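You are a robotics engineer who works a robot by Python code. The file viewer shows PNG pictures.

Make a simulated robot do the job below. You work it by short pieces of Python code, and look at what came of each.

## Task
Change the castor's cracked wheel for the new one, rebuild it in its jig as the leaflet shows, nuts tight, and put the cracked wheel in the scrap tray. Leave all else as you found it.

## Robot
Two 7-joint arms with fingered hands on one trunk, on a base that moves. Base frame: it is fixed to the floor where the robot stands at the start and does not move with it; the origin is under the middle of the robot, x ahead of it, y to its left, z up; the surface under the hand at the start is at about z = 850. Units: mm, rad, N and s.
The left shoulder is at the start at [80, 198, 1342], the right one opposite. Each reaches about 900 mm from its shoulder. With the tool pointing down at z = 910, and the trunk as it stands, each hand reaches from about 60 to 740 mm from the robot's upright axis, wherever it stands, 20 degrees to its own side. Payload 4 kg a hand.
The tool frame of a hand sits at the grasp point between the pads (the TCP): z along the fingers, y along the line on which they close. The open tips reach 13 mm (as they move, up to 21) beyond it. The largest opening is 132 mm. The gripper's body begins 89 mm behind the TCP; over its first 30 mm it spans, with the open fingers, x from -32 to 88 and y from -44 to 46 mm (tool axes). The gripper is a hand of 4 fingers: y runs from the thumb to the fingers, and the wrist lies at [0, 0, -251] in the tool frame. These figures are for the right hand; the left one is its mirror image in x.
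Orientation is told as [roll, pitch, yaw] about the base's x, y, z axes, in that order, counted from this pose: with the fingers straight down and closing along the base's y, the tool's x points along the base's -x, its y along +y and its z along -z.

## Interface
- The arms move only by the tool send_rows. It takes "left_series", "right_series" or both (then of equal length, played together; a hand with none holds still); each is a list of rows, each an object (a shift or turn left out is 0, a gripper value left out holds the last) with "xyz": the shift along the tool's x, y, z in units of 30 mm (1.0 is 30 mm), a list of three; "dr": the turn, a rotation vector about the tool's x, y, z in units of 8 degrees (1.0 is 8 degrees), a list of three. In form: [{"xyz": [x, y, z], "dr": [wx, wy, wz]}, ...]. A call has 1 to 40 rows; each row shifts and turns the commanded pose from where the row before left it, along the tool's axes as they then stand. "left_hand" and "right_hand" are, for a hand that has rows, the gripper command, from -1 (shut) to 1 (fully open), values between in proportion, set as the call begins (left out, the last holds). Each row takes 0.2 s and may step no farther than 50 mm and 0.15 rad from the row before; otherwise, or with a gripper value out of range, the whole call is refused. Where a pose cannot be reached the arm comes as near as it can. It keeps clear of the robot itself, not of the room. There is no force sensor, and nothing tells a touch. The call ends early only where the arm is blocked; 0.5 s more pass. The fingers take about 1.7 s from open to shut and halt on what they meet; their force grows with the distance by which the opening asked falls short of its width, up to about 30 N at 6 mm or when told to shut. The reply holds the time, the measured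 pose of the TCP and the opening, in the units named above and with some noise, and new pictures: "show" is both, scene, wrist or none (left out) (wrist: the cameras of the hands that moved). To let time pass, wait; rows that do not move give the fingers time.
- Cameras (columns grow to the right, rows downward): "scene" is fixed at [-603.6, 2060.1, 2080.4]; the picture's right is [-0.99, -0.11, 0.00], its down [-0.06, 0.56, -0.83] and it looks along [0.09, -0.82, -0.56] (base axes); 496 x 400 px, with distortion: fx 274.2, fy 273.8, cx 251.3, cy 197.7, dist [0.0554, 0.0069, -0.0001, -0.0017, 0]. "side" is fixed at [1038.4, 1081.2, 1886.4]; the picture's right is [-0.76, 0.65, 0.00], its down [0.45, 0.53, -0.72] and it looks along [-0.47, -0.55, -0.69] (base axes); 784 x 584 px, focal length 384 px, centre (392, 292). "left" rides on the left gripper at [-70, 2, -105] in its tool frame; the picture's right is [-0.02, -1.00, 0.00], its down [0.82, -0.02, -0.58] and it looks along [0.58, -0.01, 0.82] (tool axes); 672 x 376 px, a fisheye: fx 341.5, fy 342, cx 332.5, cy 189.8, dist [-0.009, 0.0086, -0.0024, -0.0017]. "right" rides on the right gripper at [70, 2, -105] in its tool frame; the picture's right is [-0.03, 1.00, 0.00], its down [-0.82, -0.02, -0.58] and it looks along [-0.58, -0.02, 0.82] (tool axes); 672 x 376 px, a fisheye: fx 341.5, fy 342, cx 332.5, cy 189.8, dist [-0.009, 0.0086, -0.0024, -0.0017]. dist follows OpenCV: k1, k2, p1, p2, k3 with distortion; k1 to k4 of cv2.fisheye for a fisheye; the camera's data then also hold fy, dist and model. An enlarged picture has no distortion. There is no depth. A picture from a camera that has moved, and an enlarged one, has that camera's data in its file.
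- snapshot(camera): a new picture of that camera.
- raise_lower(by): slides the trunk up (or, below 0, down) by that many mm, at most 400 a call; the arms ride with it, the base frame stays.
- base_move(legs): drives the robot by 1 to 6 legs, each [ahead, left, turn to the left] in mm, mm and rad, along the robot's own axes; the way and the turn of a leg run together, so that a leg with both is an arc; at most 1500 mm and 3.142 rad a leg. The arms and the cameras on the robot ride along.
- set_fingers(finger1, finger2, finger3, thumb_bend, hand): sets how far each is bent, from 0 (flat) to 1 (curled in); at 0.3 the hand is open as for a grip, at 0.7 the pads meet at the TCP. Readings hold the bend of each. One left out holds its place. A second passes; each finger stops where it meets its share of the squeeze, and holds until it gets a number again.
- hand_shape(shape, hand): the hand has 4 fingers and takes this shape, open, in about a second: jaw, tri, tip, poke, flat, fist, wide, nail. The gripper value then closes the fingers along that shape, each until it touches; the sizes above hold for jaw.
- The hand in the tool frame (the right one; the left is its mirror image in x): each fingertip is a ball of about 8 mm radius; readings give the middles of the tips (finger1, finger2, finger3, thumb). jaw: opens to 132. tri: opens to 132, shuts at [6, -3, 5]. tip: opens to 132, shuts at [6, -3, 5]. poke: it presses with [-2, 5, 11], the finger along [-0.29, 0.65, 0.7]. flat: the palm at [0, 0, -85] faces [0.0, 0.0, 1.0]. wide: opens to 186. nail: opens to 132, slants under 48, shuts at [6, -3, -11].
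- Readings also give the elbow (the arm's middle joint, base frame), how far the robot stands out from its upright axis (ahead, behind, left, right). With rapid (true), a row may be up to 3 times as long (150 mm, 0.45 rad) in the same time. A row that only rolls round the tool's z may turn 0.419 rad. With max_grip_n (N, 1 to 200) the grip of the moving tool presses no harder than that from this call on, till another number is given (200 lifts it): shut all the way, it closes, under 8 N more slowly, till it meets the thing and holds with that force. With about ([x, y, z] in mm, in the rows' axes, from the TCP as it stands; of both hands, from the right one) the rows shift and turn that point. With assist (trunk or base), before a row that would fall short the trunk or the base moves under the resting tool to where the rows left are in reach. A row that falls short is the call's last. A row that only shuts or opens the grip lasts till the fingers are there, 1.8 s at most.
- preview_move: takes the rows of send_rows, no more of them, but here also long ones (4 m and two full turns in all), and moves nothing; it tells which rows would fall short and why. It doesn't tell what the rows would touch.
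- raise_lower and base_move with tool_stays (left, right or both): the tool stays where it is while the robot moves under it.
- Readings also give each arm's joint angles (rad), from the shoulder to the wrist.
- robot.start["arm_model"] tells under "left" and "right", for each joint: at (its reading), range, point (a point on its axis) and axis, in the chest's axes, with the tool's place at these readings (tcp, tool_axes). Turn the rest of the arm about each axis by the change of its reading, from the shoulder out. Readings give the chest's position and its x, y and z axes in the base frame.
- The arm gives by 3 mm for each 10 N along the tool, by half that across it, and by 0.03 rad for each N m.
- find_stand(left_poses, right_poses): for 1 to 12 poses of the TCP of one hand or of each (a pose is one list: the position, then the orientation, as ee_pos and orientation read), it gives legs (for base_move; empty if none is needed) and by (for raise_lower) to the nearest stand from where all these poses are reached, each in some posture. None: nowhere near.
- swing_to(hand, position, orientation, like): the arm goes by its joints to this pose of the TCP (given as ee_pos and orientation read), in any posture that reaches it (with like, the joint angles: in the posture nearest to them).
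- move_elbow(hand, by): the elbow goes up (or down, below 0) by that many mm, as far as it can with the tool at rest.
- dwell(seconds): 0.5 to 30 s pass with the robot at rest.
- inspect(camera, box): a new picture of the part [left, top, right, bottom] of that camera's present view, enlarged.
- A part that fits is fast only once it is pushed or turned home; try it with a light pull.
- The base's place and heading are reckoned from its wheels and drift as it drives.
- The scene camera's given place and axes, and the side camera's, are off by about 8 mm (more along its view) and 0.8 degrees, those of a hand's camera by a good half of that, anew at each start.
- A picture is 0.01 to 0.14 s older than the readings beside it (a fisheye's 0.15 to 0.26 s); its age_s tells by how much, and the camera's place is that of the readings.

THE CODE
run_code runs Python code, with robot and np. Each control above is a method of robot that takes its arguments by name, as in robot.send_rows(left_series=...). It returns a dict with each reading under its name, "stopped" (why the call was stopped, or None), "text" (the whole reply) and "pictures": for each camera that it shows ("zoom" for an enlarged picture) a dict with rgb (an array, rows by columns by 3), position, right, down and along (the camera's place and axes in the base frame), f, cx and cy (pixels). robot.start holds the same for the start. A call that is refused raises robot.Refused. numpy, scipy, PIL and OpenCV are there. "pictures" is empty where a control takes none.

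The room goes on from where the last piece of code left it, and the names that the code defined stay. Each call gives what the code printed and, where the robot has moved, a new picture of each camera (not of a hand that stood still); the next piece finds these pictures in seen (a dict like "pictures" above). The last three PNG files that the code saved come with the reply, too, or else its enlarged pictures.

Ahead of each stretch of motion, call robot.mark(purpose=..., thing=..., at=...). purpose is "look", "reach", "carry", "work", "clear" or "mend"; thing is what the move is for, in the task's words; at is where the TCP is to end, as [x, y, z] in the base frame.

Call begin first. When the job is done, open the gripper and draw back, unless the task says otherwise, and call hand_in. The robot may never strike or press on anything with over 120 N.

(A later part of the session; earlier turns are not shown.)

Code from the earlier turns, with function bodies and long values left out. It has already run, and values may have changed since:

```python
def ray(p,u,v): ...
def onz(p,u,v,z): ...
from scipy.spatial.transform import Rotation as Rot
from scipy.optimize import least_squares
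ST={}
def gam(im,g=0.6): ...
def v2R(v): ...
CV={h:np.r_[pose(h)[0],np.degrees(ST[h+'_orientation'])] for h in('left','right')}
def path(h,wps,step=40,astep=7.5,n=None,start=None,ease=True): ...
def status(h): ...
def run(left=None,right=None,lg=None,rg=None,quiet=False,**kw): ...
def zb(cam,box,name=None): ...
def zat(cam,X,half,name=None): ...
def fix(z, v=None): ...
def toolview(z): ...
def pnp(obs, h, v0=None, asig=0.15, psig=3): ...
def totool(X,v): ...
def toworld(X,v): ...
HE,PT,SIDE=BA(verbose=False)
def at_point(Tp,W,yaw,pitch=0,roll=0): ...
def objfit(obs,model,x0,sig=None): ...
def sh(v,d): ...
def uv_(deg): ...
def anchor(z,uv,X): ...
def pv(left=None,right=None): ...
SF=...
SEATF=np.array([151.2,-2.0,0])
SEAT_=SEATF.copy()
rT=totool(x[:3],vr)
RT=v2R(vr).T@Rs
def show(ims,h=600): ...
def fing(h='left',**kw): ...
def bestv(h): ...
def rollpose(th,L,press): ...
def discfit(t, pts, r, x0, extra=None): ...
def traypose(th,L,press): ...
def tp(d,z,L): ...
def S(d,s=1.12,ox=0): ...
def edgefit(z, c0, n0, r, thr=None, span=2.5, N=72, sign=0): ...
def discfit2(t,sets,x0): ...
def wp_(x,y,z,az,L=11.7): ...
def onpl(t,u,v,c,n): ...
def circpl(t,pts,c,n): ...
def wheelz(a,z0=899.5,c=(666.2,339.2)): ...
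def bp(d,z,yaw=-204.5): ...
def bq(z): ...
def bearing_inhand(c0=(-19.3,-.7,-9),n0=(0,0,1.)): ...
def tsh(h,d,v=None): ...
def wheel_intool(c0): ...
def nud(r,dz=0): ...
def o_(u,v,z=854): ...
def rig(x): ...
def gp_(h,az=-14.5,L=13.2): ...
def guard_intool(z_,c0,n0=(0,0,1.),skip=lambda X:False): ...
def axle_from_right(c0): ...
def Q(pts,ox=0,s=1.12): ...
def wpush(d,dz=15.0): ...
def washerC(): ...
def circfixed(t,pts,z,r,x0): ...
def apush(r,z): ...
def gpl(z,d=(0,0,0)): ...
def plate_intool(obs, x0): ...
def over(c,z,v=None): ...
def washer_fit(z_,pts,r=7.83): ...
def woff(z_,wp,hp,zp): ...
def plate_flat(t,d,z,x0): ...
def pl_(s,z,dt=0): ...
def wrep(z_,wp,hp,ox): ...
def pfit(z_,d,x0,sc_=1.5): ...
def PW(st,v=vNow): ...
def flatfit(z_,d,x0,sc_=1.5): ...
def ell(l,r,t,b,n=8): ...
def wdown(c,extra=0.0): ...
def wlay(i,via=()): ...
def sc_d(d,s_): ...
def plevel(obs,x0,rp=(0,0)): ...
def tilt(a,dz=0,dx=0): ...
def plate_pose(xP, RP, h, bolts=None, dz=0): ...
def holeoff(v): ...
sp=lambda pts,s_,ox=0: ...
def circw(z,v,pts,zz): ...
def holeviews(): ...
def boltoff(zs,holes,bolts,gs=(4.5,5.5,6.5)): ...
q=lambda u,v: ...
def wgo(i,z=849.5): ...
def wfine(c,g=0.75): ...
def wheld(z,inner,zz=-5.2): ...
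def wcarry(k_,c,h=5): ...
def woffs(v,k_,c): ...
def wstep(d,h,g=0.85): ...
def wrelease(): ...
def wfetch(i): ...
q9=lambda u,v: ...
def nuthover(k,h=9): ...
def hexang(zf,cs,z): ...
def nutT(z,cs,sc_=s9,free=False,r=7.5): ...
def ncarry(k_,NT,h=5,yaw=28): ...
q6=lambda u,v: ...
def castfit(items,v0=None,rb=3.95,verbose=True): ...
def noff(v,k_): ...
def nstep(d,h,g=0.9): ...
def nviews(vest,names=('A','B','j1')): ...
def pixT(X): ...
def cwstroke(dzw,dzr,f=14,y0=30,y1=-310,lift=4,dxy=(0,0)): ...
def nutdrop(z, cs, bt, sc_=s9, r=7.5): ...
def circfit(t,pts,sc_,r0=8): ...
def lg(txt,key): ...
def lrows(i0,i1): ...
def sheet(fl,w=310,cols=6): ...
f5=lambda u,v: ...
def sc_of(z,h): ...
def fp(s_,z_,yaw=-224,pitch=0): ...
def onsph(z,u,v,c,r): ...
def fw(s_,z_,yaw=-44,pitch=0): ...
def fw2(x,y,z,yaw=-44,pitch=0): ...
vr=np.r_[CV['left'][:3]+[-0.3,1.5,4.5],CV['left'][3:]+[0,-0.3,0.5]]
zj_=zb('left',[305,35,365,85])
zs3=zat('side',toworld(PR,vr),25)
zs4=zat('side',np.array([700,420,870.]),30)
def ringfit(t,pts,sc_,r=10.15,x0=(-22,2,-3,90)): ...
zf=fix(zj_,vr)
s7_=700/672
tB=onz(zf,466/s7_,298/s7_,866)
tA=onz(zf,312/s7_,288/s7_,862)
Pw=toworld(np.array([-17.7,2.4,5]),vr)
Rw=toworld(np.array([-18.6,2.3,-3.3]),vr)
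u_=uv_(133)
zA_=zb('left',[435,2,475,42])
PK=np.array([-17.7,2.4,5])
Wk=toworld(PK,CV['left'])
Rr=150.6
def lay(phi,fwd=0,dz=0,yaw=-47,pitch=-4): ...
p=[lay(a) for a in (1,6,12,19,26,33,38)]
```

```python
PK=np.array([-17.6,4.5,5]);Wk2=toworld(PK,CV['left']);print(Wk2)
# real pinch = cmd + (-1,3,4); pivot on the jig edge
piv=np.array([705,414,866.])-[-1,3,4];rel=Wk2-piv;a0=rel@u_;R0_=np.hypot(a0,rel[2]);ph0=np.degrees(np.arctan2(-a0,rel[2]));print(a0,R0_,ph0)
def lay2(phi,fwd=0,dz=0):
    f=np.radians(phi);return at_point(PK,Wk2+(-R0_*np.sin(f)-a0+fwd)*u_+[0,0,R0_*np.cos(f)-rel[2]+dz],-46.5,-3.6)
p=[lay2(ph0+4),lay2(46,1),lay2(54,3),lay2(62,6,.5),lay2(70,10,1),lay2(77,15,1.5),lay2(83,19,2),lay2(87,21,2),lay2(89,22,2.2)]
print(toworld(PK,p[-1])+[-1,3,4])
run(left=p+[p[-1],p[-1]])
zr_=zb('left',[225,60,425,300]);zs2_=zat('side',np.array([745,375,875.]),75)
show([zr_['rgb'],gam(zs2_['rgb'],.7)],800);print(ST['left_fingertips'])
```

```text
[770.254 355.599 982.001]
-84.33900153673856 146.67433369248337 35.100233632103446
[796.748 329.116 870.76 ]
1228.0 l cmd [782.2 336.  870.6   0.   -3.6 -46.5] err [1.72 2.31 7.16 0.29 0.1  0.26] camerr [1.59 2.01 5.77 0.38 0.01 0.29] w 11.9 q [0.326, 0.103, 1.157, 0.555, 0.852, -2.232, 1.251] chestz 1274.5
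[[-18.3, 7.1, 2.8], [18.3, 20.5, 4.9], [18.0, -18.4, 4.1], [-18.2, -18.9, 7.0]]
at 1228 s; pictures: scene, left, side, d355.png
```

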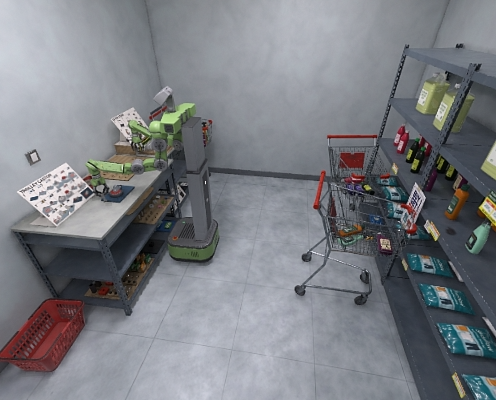

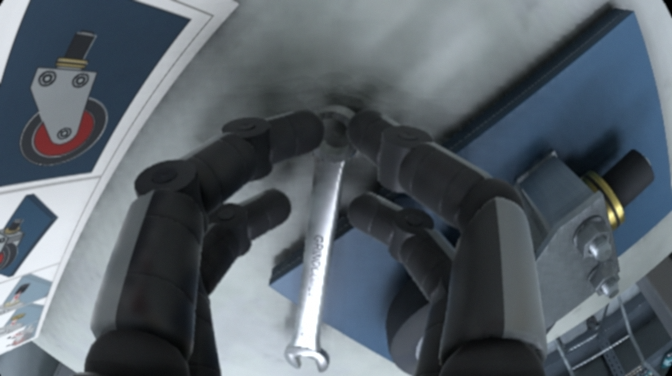

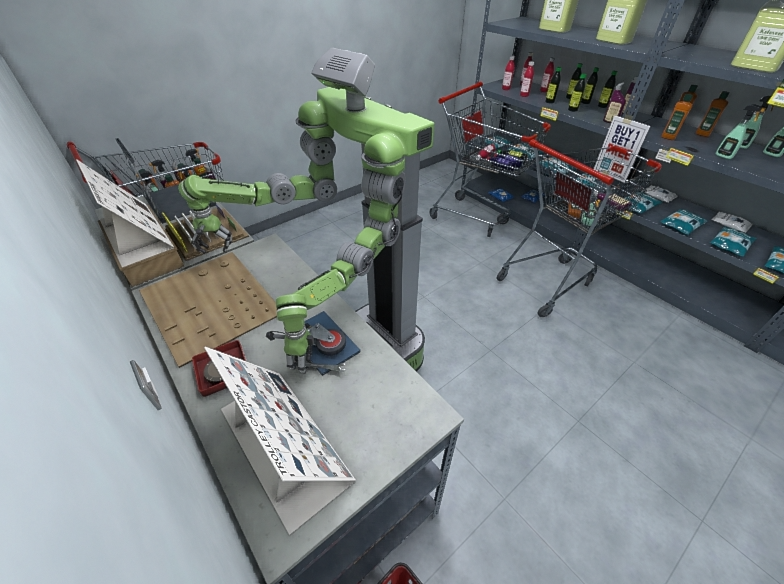

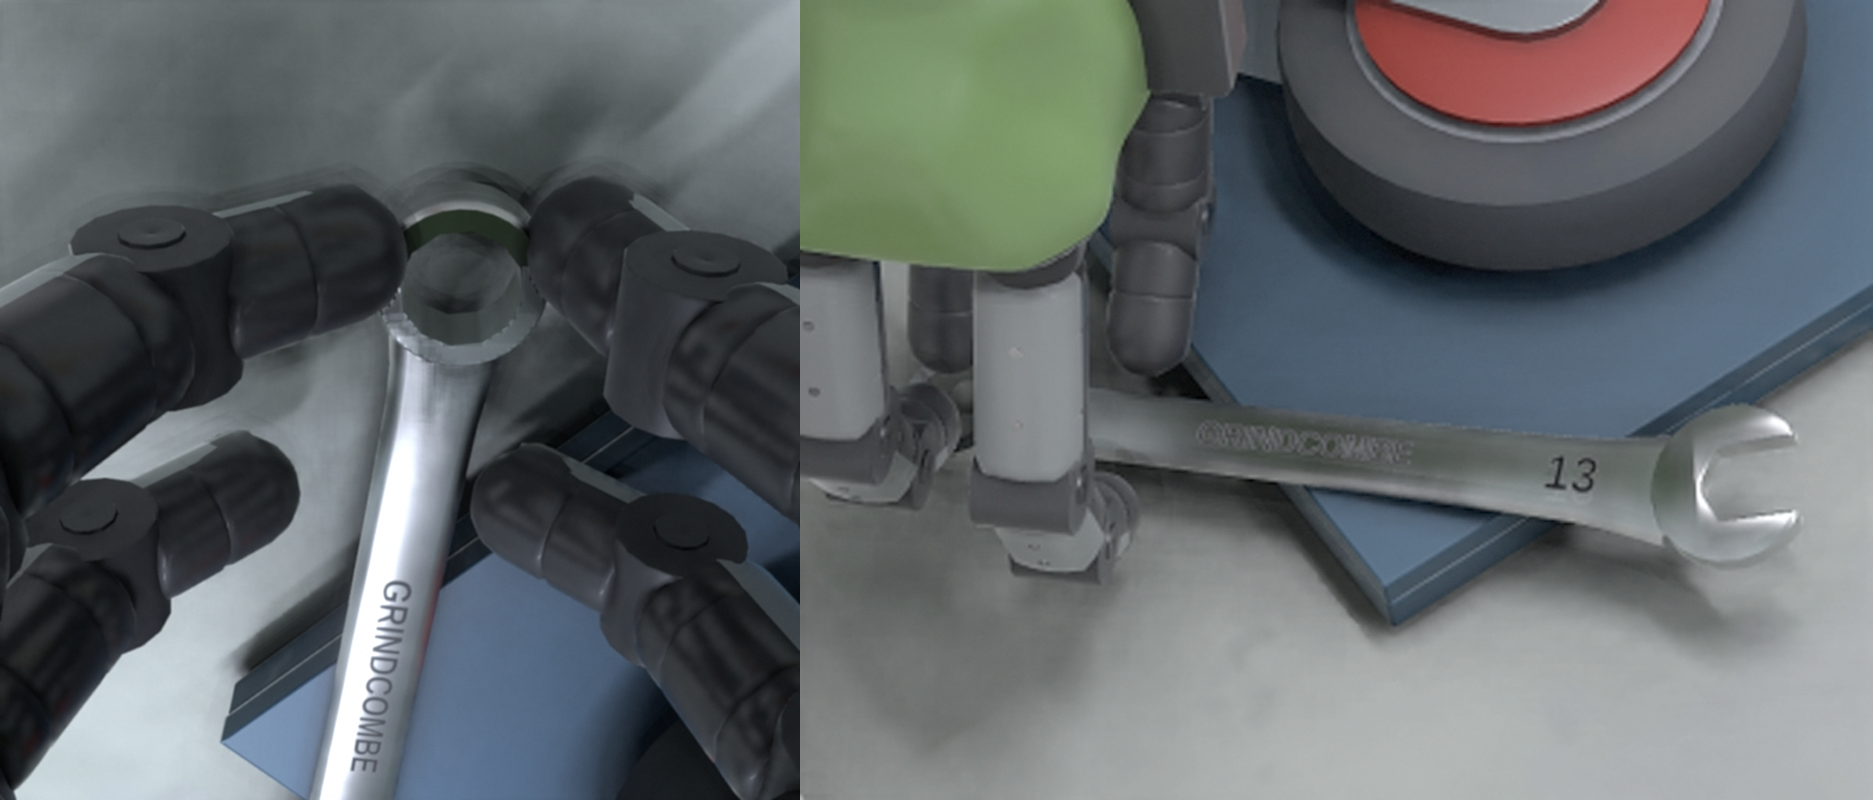

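```python
robot.mark(purpose='reach',thing='spanner, setting the working grip',at=[788,333,872])
fing('left',finger1=.6,thumb_bend=.6)
robot.dwell(seconds=0.5)
zr_=zb('left',[270,80,390,200]);zj_=zb('left',[280,326,330,376]);zs2_=zat('side',np.array([745,375,875.]),75)
show([zr_['rgb'],zj_['rgb']],800);show([gam(zs2_['rgb'],.7)],900);print(ST['left_fingertips'],status('left'))
```

```text
1229.7 left [[-18.0, 20.5, 5.0], [18.3, 20.5, 4.9], [18.0, -17.9, 4.2], [-17.8, -24.3, 5.6]] err [1.8 2.4 7.2 0.4 0.  0.3]
[[-18.0, 20.5, 5.0], [18.3, 20.5, 4.9], [18.0, -17.9, 4.2], [-17.8, -24.3, 5.6]] l cmd [782.2 336.  870.6   0.   -3.6 -46.5] err [1.82 2.41 7.16 0.4  0.05 0.26] camerr [ 1.6   2.03  5.83  0.42 -0.02  0.27] w 30.1 q [0.326, 0.101, 1.159, 0.557, 0.85, -2.231, 1.25] chestz 1274.5
at 1232 s; pictures: scene, left, side, d356.png, d357.png
```

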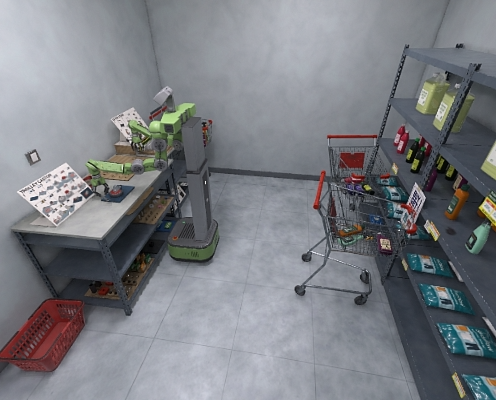

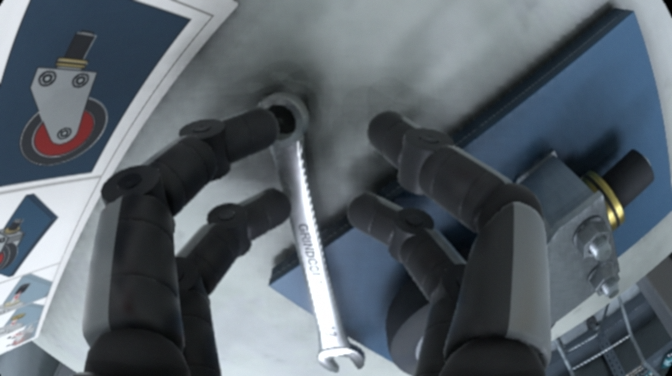

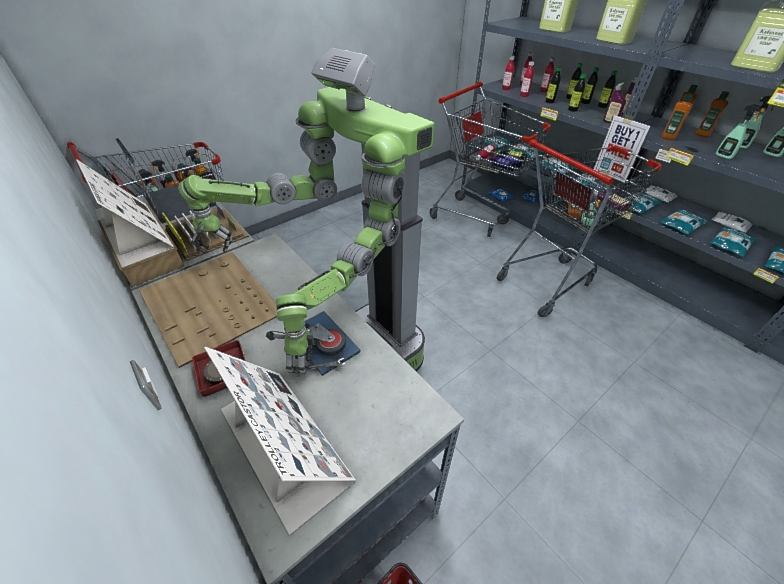

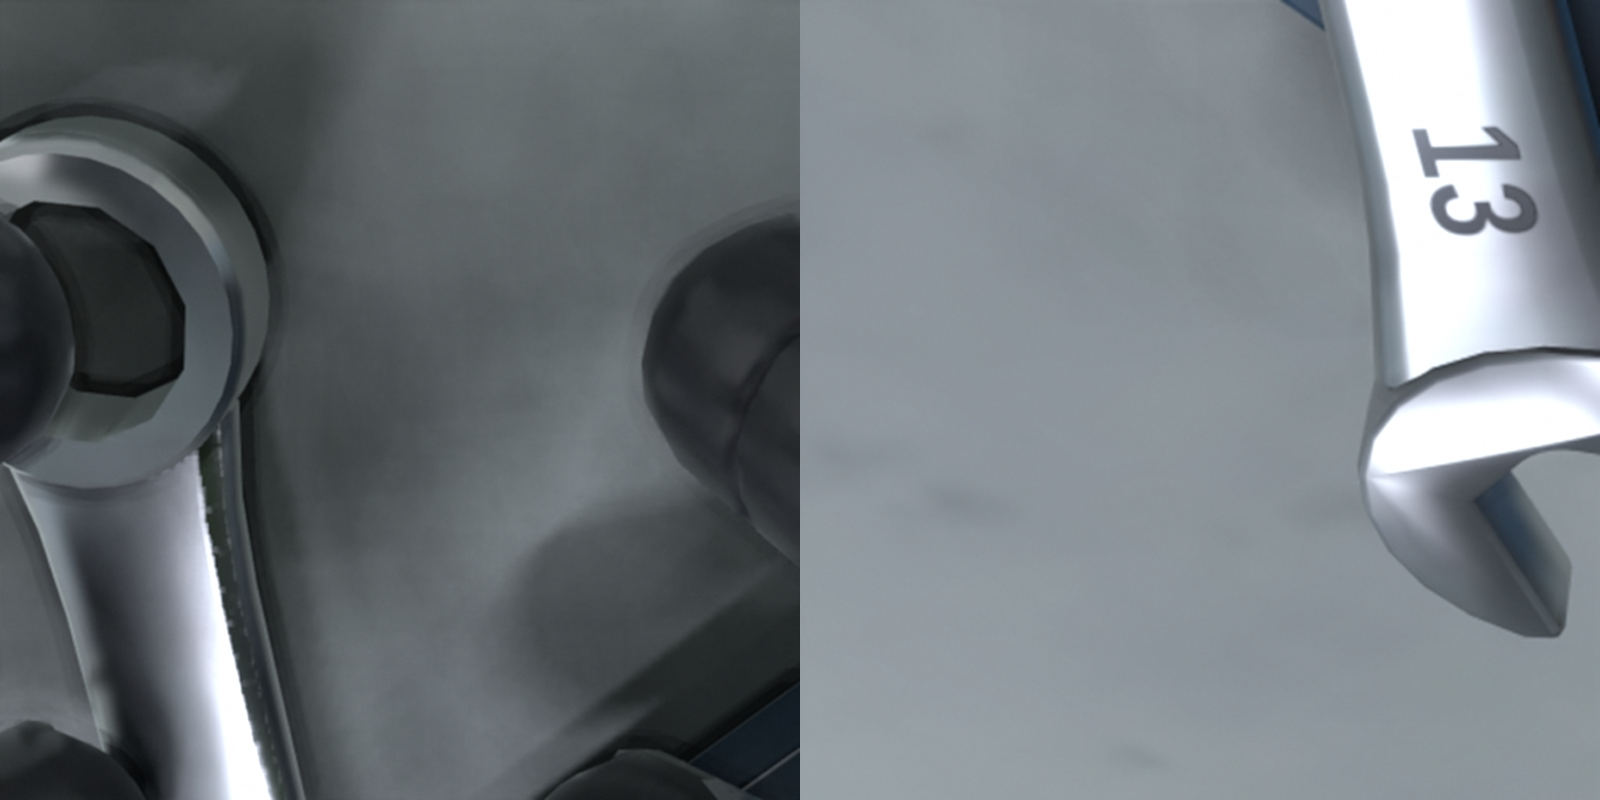

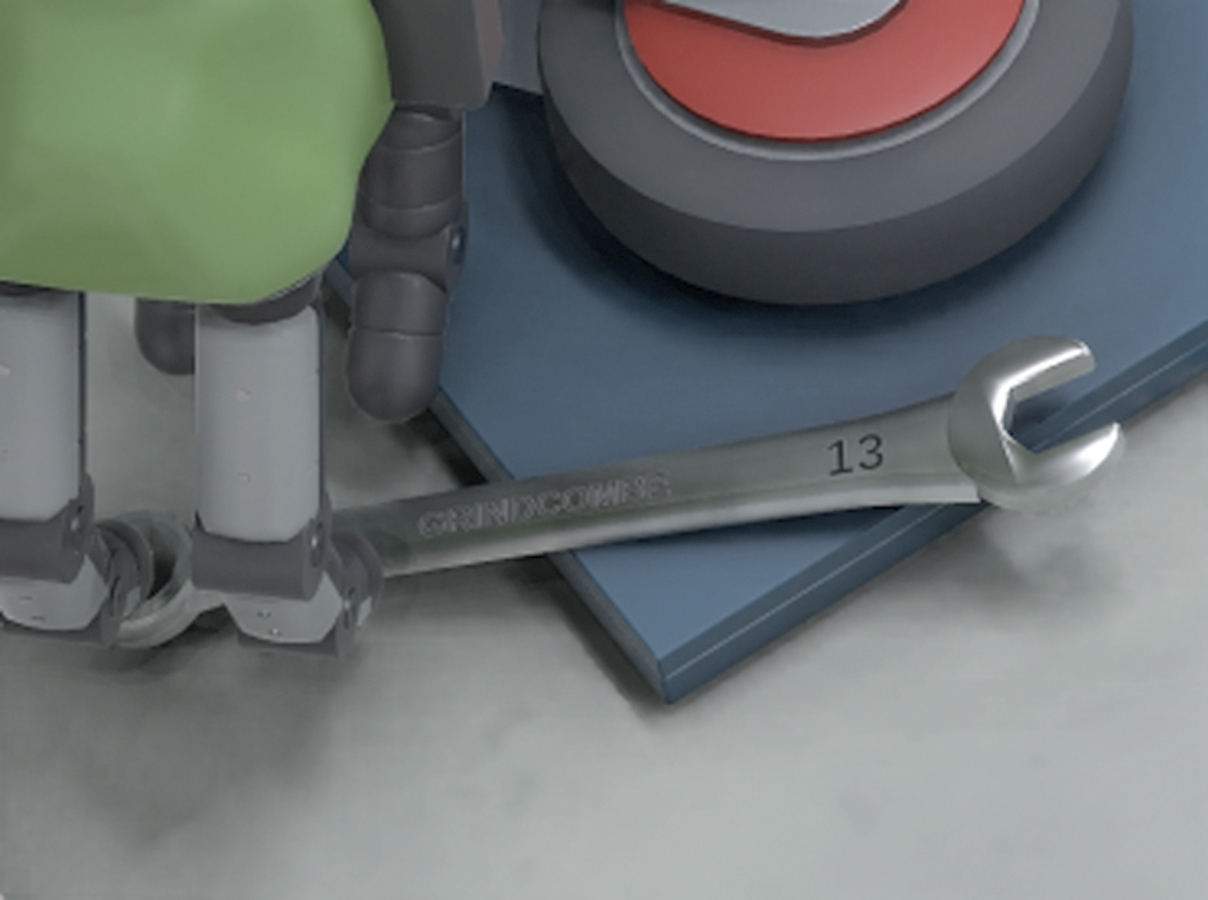

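```python
v0=CV['left'].copy()
robot.mark(purpose='mend',thing='spanner, freeing the fingertip from its ring',at=list(sh(v0,[0,0,22])[:3].round(1)))
run(left=[sh(v0,[0,0,z_]) for z_ in (4,8,12,16,20,22,22,22)])
zr_=zb('left',[235,55,355,175]);zj_=zb('left',[305,295,375,365]);zs2_=zat('side',np.array([745,375,875.]),75)
show([zr_['rgb'],zj_['rgb']],800);show([gam(zs2_['rgb'],.7)],900);print(ST['left_fingertips'],status('left'))
```

```text
1233.6 l cmd [782.2 336.  892.6   0.   -3.6 -46.5] err [-0.38  1.41  4.36  0.23  0.05  0.32] camerr [ 0.56  2.08  3.73  0.24 -0.03  0.29] w 33.0 q [0.328, 0.099, 1.222, 0.529, 0.892, -2.29, 1.292] chestz 1274.4
[[-17.8, 24.5, 4.9], [18.3, 20.2, 6.3], [18.2, -22.2, 6.6], [-17.8, -24.3, 5.6]] l cmd [782.2 336.  892.6   0.   -3.6 -46.5] err [-0.38  1.41  4.36  0.23  0.05  0.32] camerr [ 0.56  2.08  3.73  0.24 -0.03  0.29] w 33.0 q [0.328, 0.099, 1.222, 0.529, 0.892, -2.29, 1.292] chestz 1274.4
at 1234 s; pictures: scene, left, side, d358.png, d359.png
```

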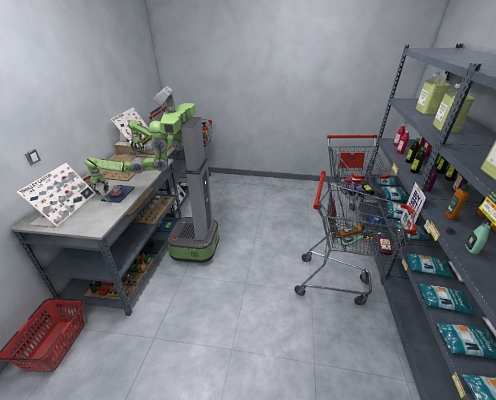

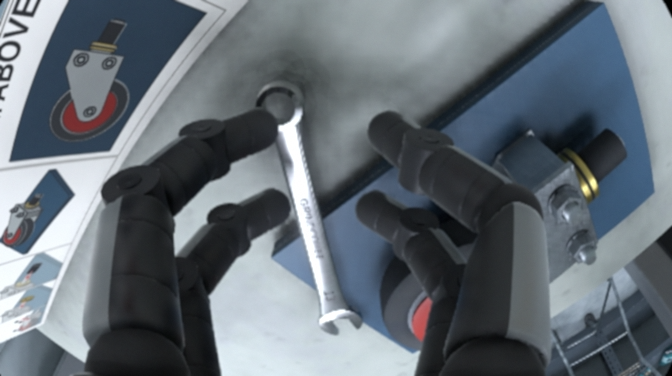

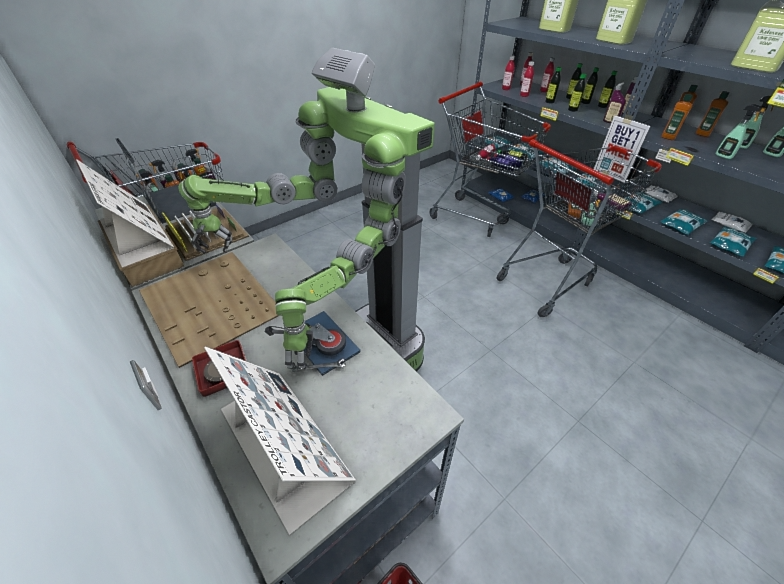

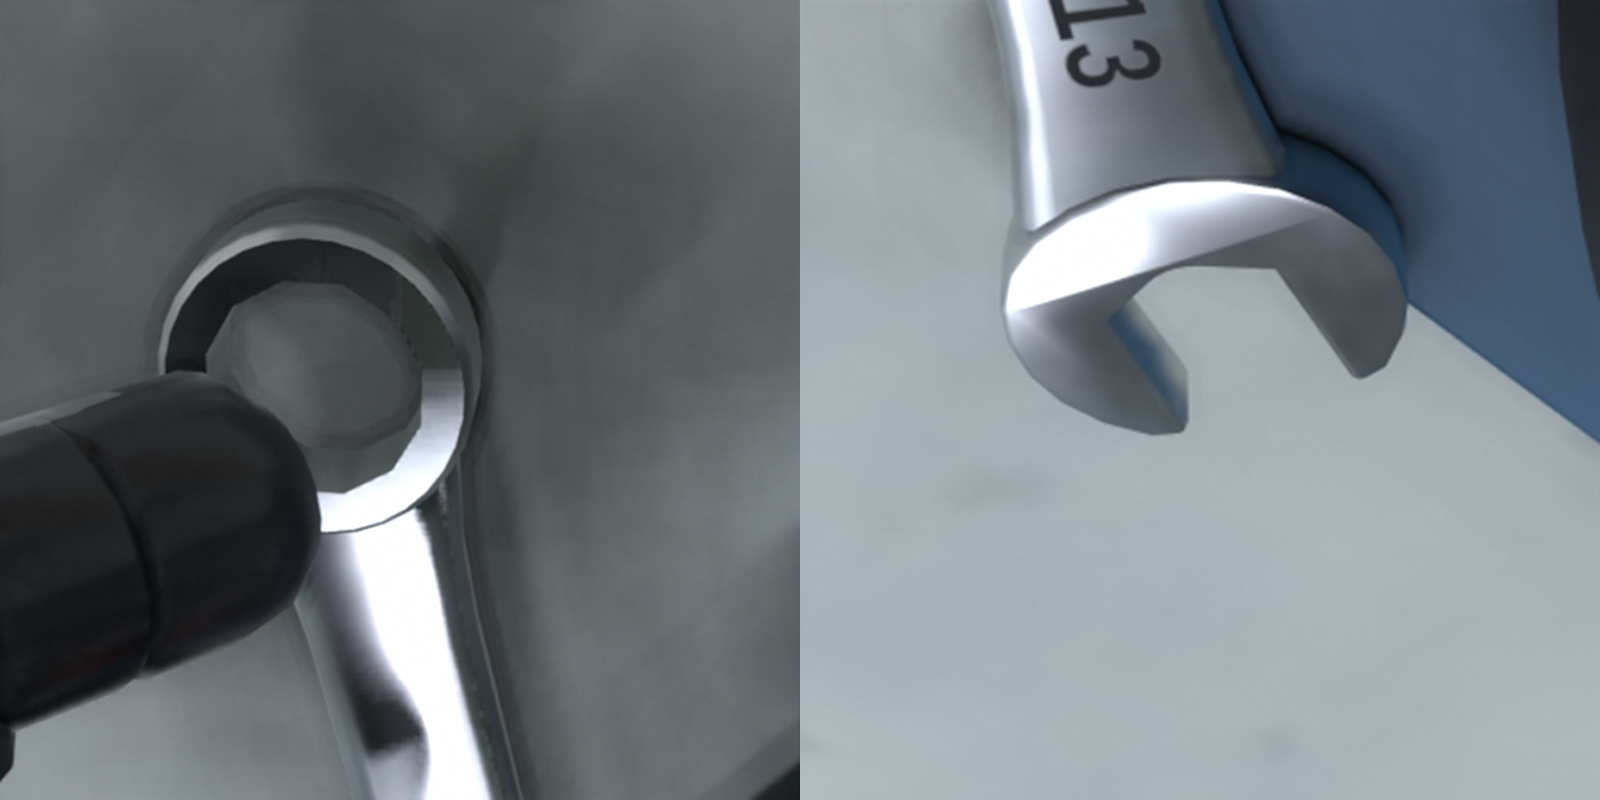

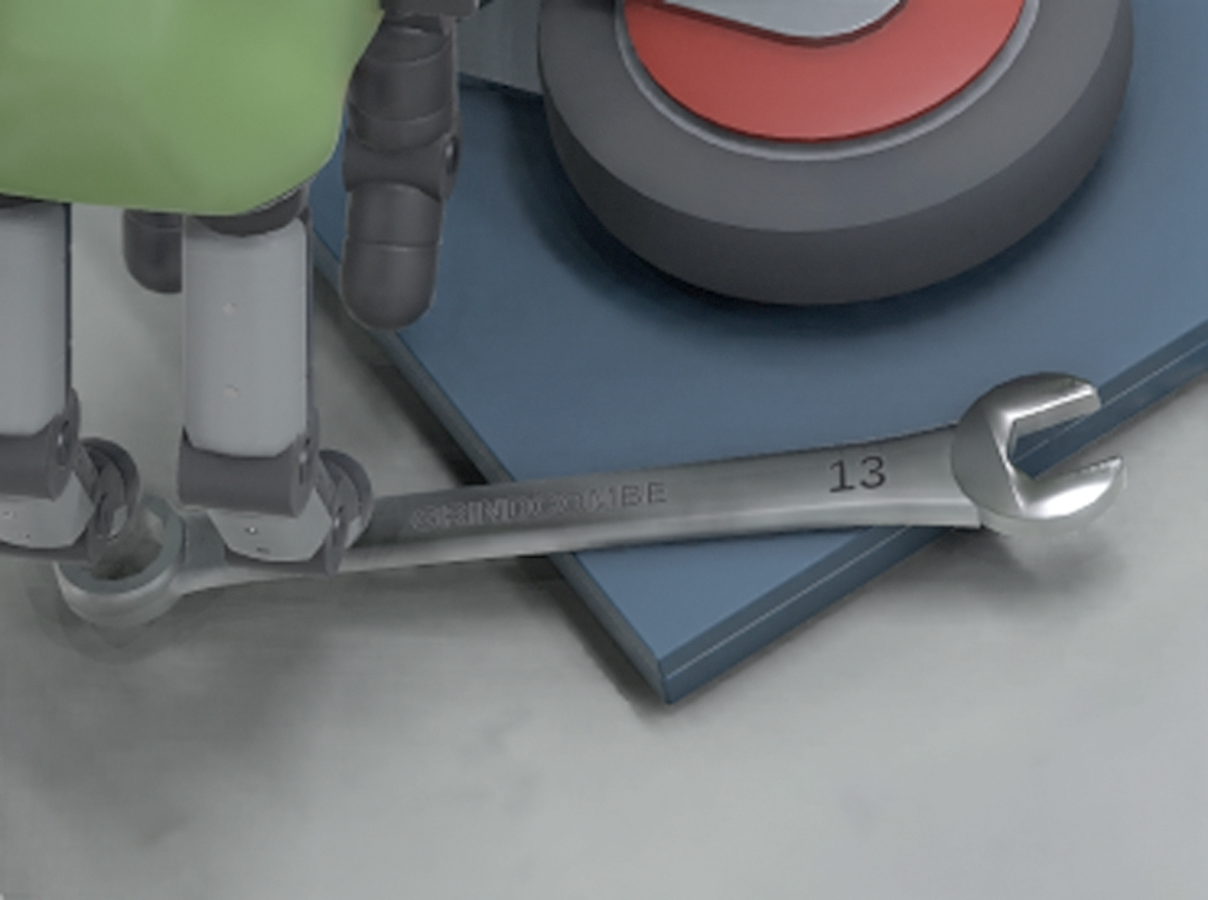

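```python
SU={k_:v_*[1,-1,1] for k_,v_ in SF.items()};SEATU=SEATF*[1,-1,1];print(SEATF,SEAT_)
vest=np.r_[CV['left'][:3]+[0,1.8,4],CV['left'][3:]+[.25,0,.3]]
def lookat(names,vest,hw=20):
    out=[]
    for k_ in names:
        u,v_=pixT(totool(PT[k_] if isinstance(k_,str) else np.array(k_),vest));u=float(np.clip(u,hw,672-hw));v_=float(np.clip(v_,hw,376-hw));out.append(zb('left',[u-hw,v_-hw,u+hw,v_+hw]))
    show([gam(z['rgb'],.8) for z in out],620);return out
zs=lookat(('C','B','j3'),vest)
```

```text
[151.2  -2.    0. ] [151.2  -2.    0. ]
at 1234 s; pictures: d360.png
```

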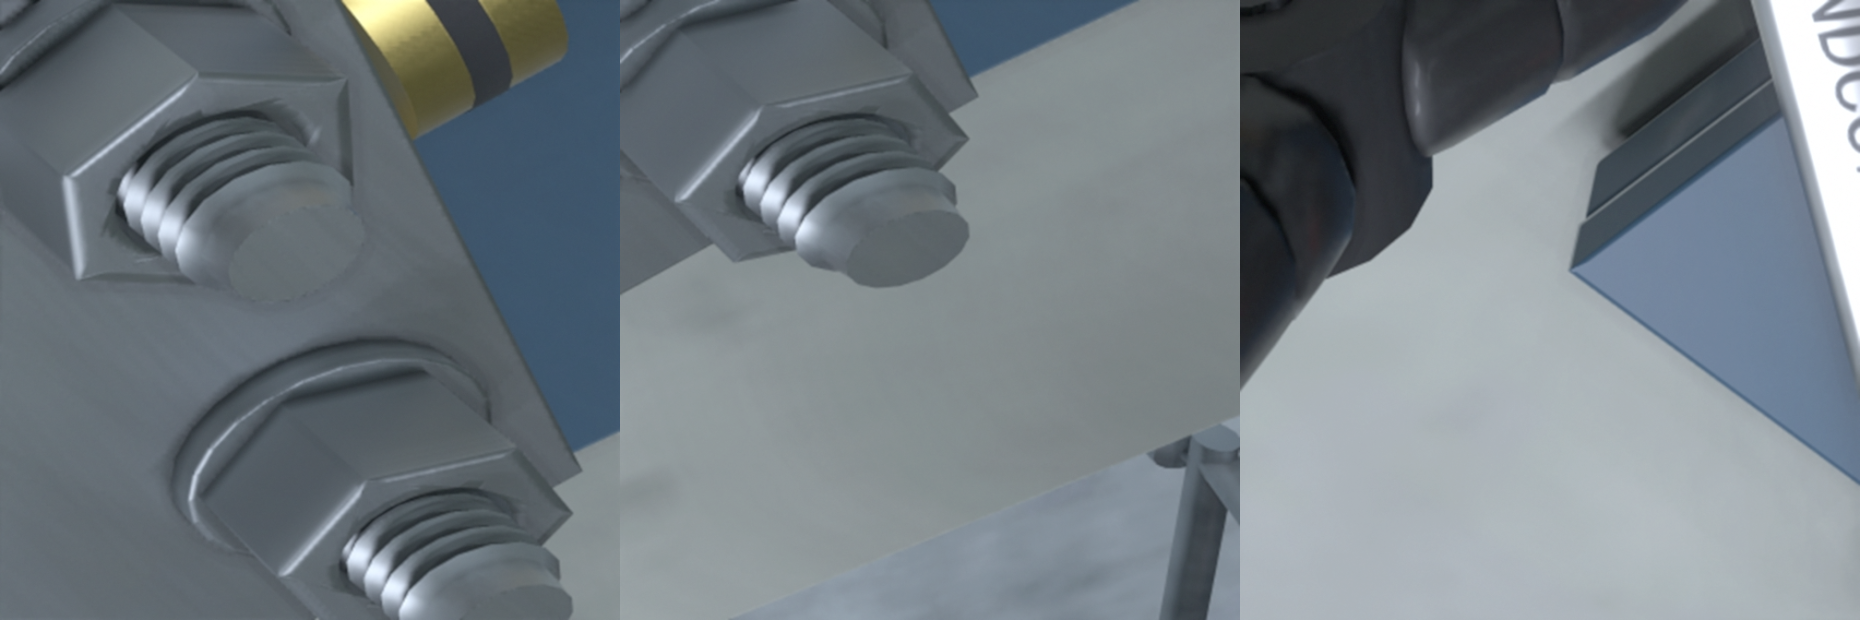

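```python
vv=pnp([(zs[0],{'C':q6(296,254)}),(zs[1],{'B':q6(908-620,248)}),(zs[2],{'j3':q6(1571-1240,270)})],'left',v0=vest)
q8=lambda u,v:(u*672/800,v*672/800)
ss=900/zs2_['rgb'].shape[0];qs=lambda u,v:(u/ss,v/ss)
sfx=anchor(zs2_,qs(661,658),PT['j3'])
x=objfit([(fix(zr_,vv),{'ring':q8(312,385)}),(fix(zj_,vv),{'tipA':q8(383,428),'tipB':q8(560,377),'cA':q8(309,321),'cB':q8(478,267)}),(sfx,{'tipA':qs(1122,459),'tipB':qs(1098,396),'cA':qs(1020,487),'cB':qs(1012,428)})],SU,[810,345,868,0,0,145])
t=fix(zr_,vv)
for z_ in (870,872,874): print(z_,onz(t,*q8(312,385),z_).round(1),(np.linalg.norm(onz(t,*q8(166,365),z_)-onz(t,*q8(463,400),z_))/2).round(2),(np.linalg.norm(onz(t,*q8(300,238),z_)-onz(t,*q8(325,532),z_))/2).round(2))
print('side ring',[onz(sfx,*qs(119,543),z_).round(1) for z_ in (870,872,874)])
```

```text
pnp [781.92 339.91 899.04   0.42  -3.48 -46.12] d [-0.26  3.93  6.4   0.42  0.12  0.38] res 0.105
  anchor side [-0.4  1.7 -1. ]
obj [809.18 340.66 866.34  -2.02  -0.93 146.03] res 3.8
870 [809.2 340.7 870. ] 10.29 10.46
872 [809.4 339.9 872. ] 10.14 10.31
874 [809.6 339.2 874. ] 9.99 10.16
side ring [array([808.4, 339.8, 870. ]), array([808.8, 341.3, 872. ]), array([809.3, 342.7, 874. ])]
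at 1234 s; pictures: none, as the robot has not moved
```

```python
DL=np.array([-0.3,3.7,6.0])
g=at_point([-19.2,-1,5.5],np.array([809.0,340.4,866.7])-DL,-34.4,-3.1,-0.4)
c=CV['left'].copy();m=g.copy();m[2]=c[2]-6
robot.mark(purpose='reach',thing='spanner by ring and handle',at=list(g[:3].round(1)))
p=path('left',[m,sh(g,[0,0,2])],step=10,astep=5)
run(left=p+[p[-1]]*2)
zr_=zb('left',[245,60,405,200]);zj_=zb('left',[290,326,360,376]);zs2_=zat('side',np.array([795,350,870.]),30)
show([zr_['rgb'],gam(zs2_['rgb'],.7)],800);show([zj_['rgb']],500);print(ST['left_fingertips'])
```

```text
1235.6 l cmd [793.8 348.6 867.1  -0.4  -3.1 -34.4] err [-1.42  1.54  4.15  0.11  0.06  0.48] camerr [ 0.42  1.47  3.01 -0.07 -0.02  0.49] w 33.0 q [0.34, 0.173, 1.126, 0.475, 0.808, -2.171, 1.41] chestz 1274.4
[[-17.8, 24.5, 4.9], [18.3, 20.2, 6.3], [18.2, -22.2, 6.6], [-17.8, -24.3, 5.6]]
at 1236 s; pictures: scene, left, side, d361.png, d362.png
```

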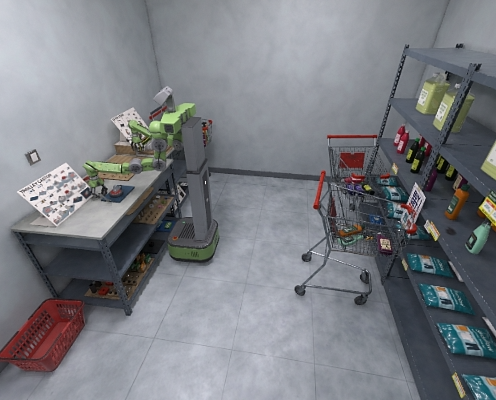

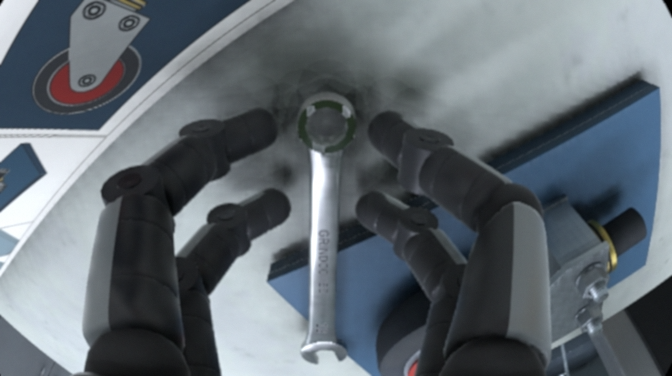

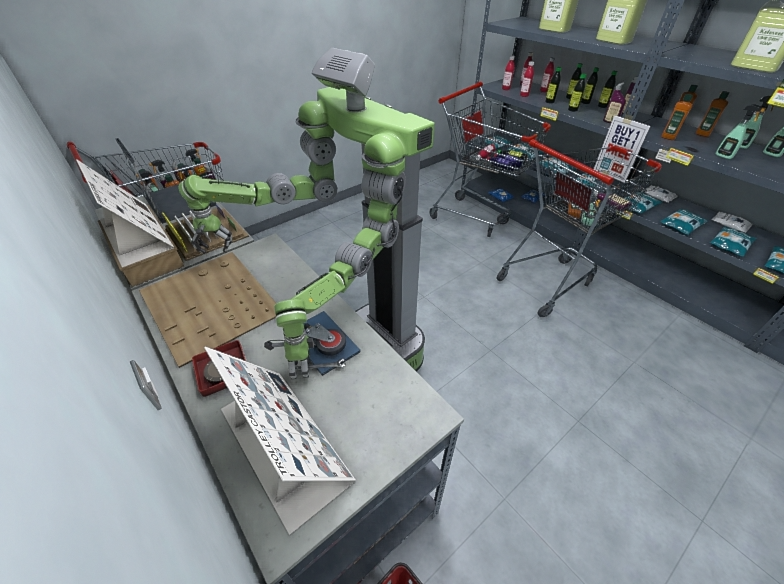

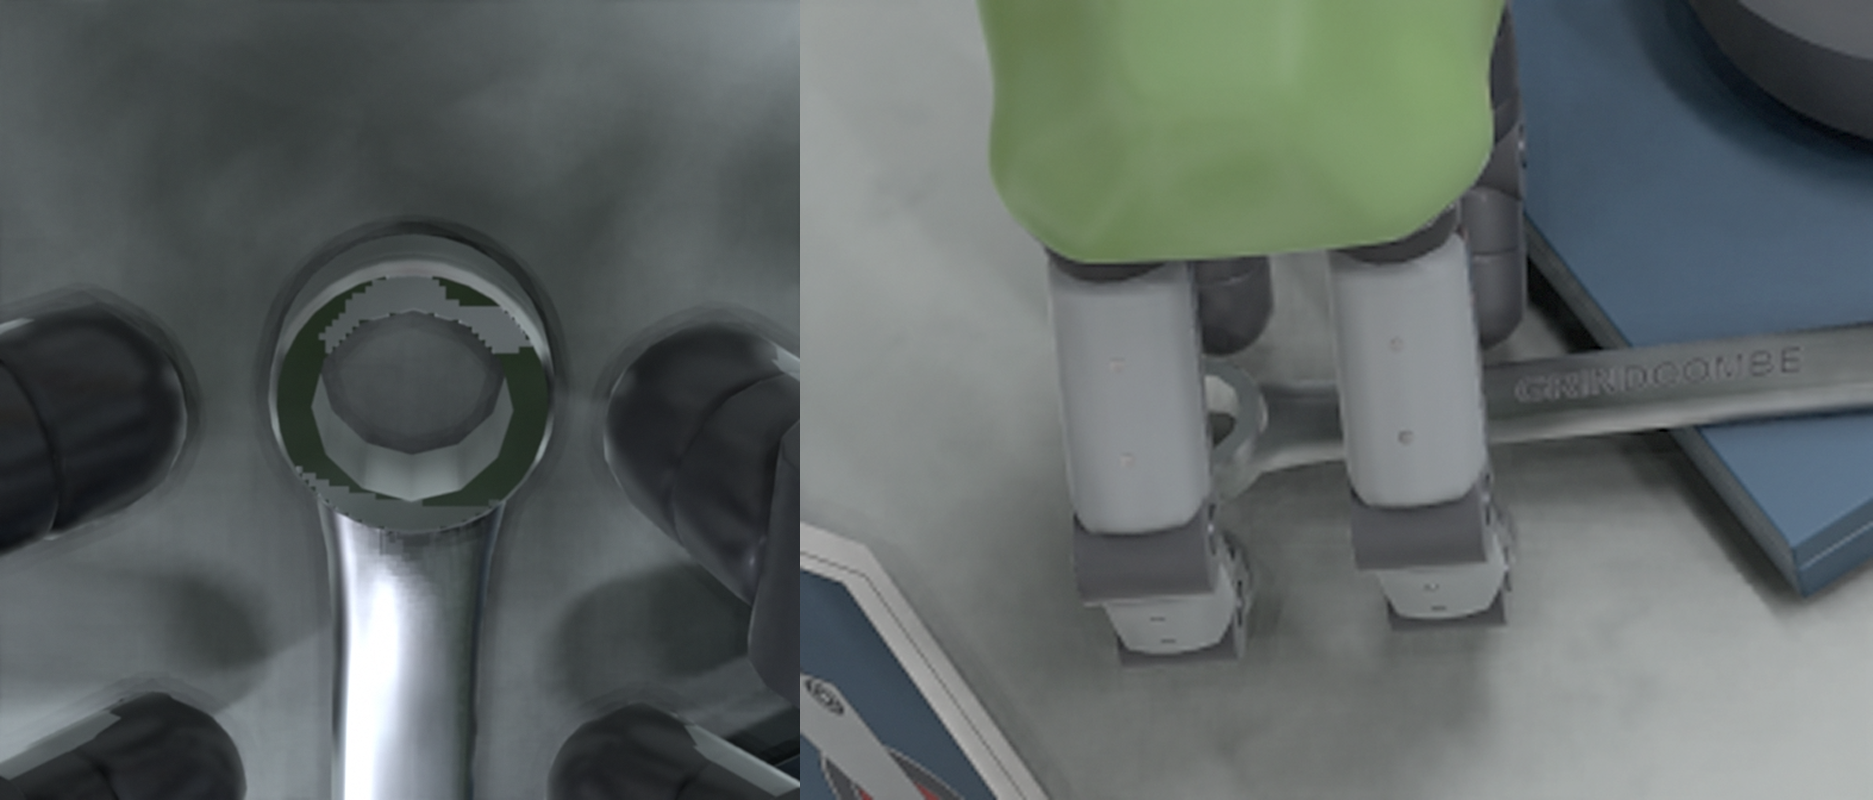

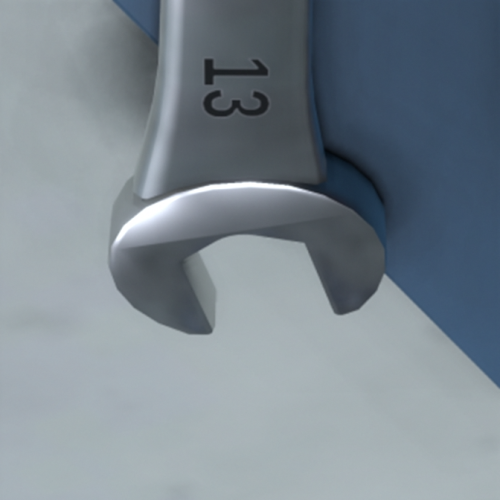

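```python
def inhand(zr_,inner,sr,zj_,jaw,sj,M=None,x0=None):
    M=SU if M is None else M;tr=toolview(zr_);tj=toolview(zj_)
    def RR(x): return Rot.from_euler('xyz',[180+x[3],x[4],x[5]],degrees=True).as_matrix()
    def f(x):
        R=RR(x);E=[];n=R[:,2];c=x[:3]+R@M['ring']
        for u,v in inner:
            d=ray(tr,u/sr,v/sr);p=tr['position']+d*((c-tr['position'])@n)/(d@n);E.append((np.linalg.norm(p-c)-7.5)/0.06)
        for k_,(u,v) in jaw.items():
            E+=list(np.cross(x[:3]+R@M[k_]-tj['position'],ray(tj,u/sj,v/sj))/0.25)
        return np.r_[E,x[3]/4,(x[2]-5.5)/1.5]
    s=least_squares(f,[-19,-1,5.5,0,3.6,0] if x0 is None else x0);x=s.x
    print('ring mid',x[:3].round(2),'roll,pitch,yaw',x[3:].round(2),'seat',(x[:3]+RR(x)@SEATU).round(2),'handle@front',(x[:3]+RR(x)@[37,0,0]).round(1),'res',np.abs(s.fun).max().round(1));return x[:3],RR(x)
r_,R_=inhand(zr_,[(412,310),(513,409),(412,501),(311,406),(498,453),(462,487),(360,486),(324,452)],800/672,zj_,{'tipA':(211,332),'tipB':(338,314),'cA':(183,260),'cB':(304,241)},500/zj_['rgb'].shape[0])
print('old',rT,(rT+RT@SEATF).round(1),(rT+RT@[37,0,0]).round(1))
```

```text
ring mid [-20.89  -1.38   6.15] roll,pitch,yaw [-1.74  3.25  0.17] seat [130.08  -2.92  -2.36] handle@front [16.1 -1.3  4.1] res 2.6
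old [-17.428  -2.467   6.007] [133.5  -0.9  -3.5] [19.5 -2.6  3.7]
at 1236 s; pictures: none, as the robot has not moved
```

```python
v0=CV['left'].copy();v=sh(v0,v2R(v0)@np.array([-2.1,0,0.4]))
run(left=[v,v,v])
zr_=zb('left',[245,60,405,200]);show([zr_['rgb']],800)
```

```text
1236.3 l cmd [795.6 347.4 866.9  -0.4  -3.1 -34.4] err [ 0.03  1.64  5.34 -0.06 -0.05  0.48] camerr [ 0.27  2.58  4.03 -0.06 -0.09  0.53] w 33.0 q [0.337, 0.182, 1.121, 0.471, 0.805, -2.168, 1.412] chestz 1274.4
at 1236 s; pictures: scene, side, d363.png
```

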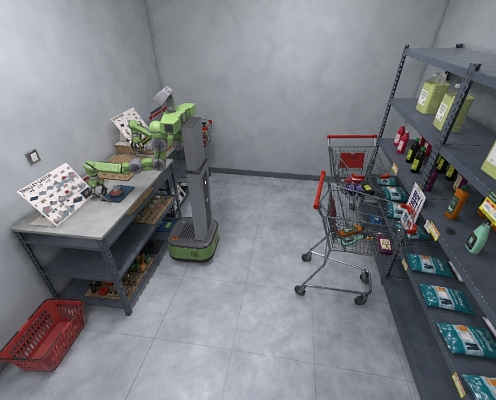

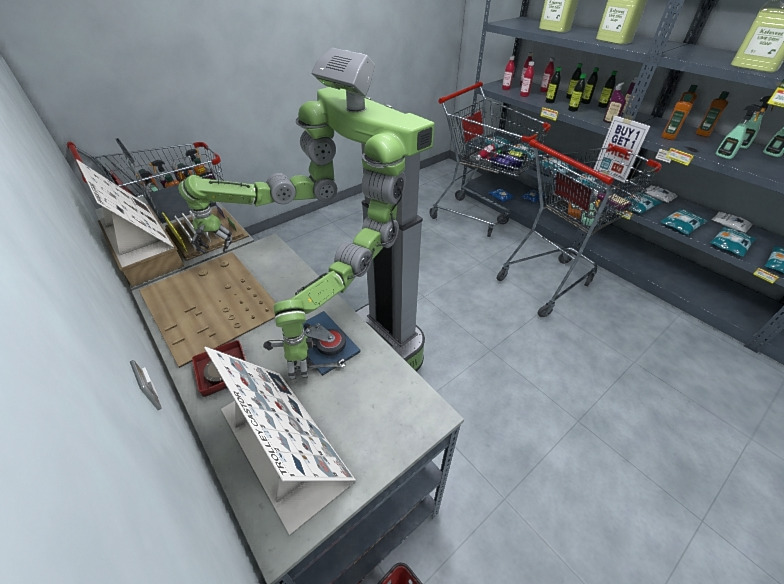

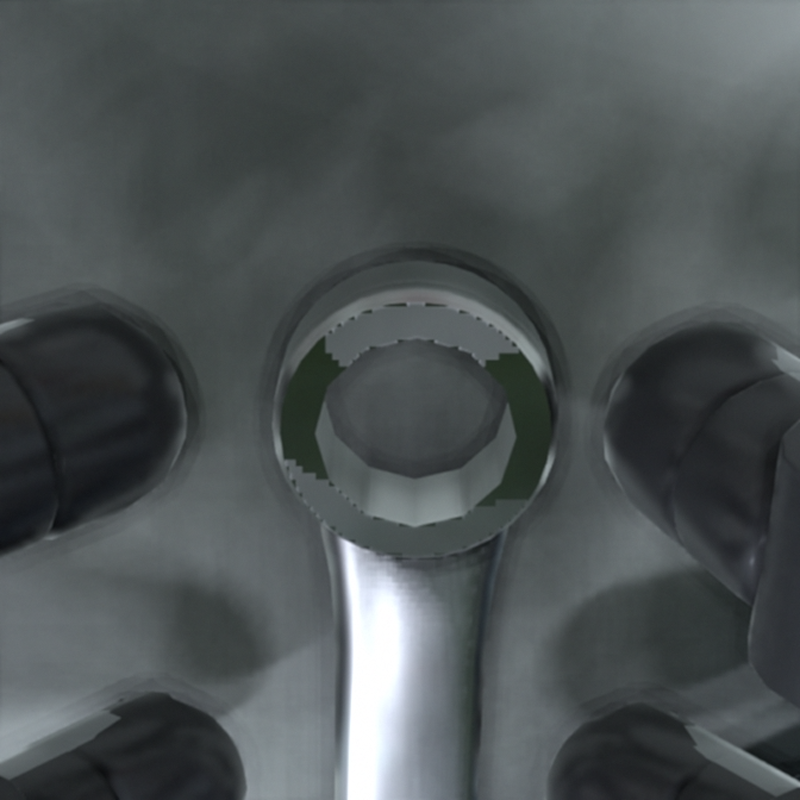

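```python
fing('left',finger1=.72,finger2=.655,finger3=.655,thumb_bend=.655)
z1=zb('left',[245,60,405,250])
fing('left',finger2=.72,finger3=.68)
def sviews():
    zr=zb('left',[285,90,365,170]);zj=zb('left',[290,326,360,376]);return zr,zj
zr_,zj_=sviews();z2=zb('left',[245,60,405,250])
show([z1['rgb'],z2['rgb']],700);show([zr_['rgb'],zj_['rgb']],800);print(ST['left_bend'])
```

```text
1237.6 left [[-18.8, 13.4, 6.7], [18.0, 16.0, 4.8], [17.7, -15.7, 6.8], [-17.5, -17.6, 6.3]] err [-0.1  1.6  5.2 -0.1 -0.1  0.5]
  1238.7 left [[-18.8, 13.4, 6.7], [18.2, 11.1, 5.0], [17.7, -12.8, 6.9], [-17.4, -16.8, 5.4]] err [-0.1  1.7  5.2 -0.1 -0.1  0.5]
[0.66, 0.68, 0.67, 0.64]
at 1239 s; pictures: scene, left, side, d364.png, d365.png
```

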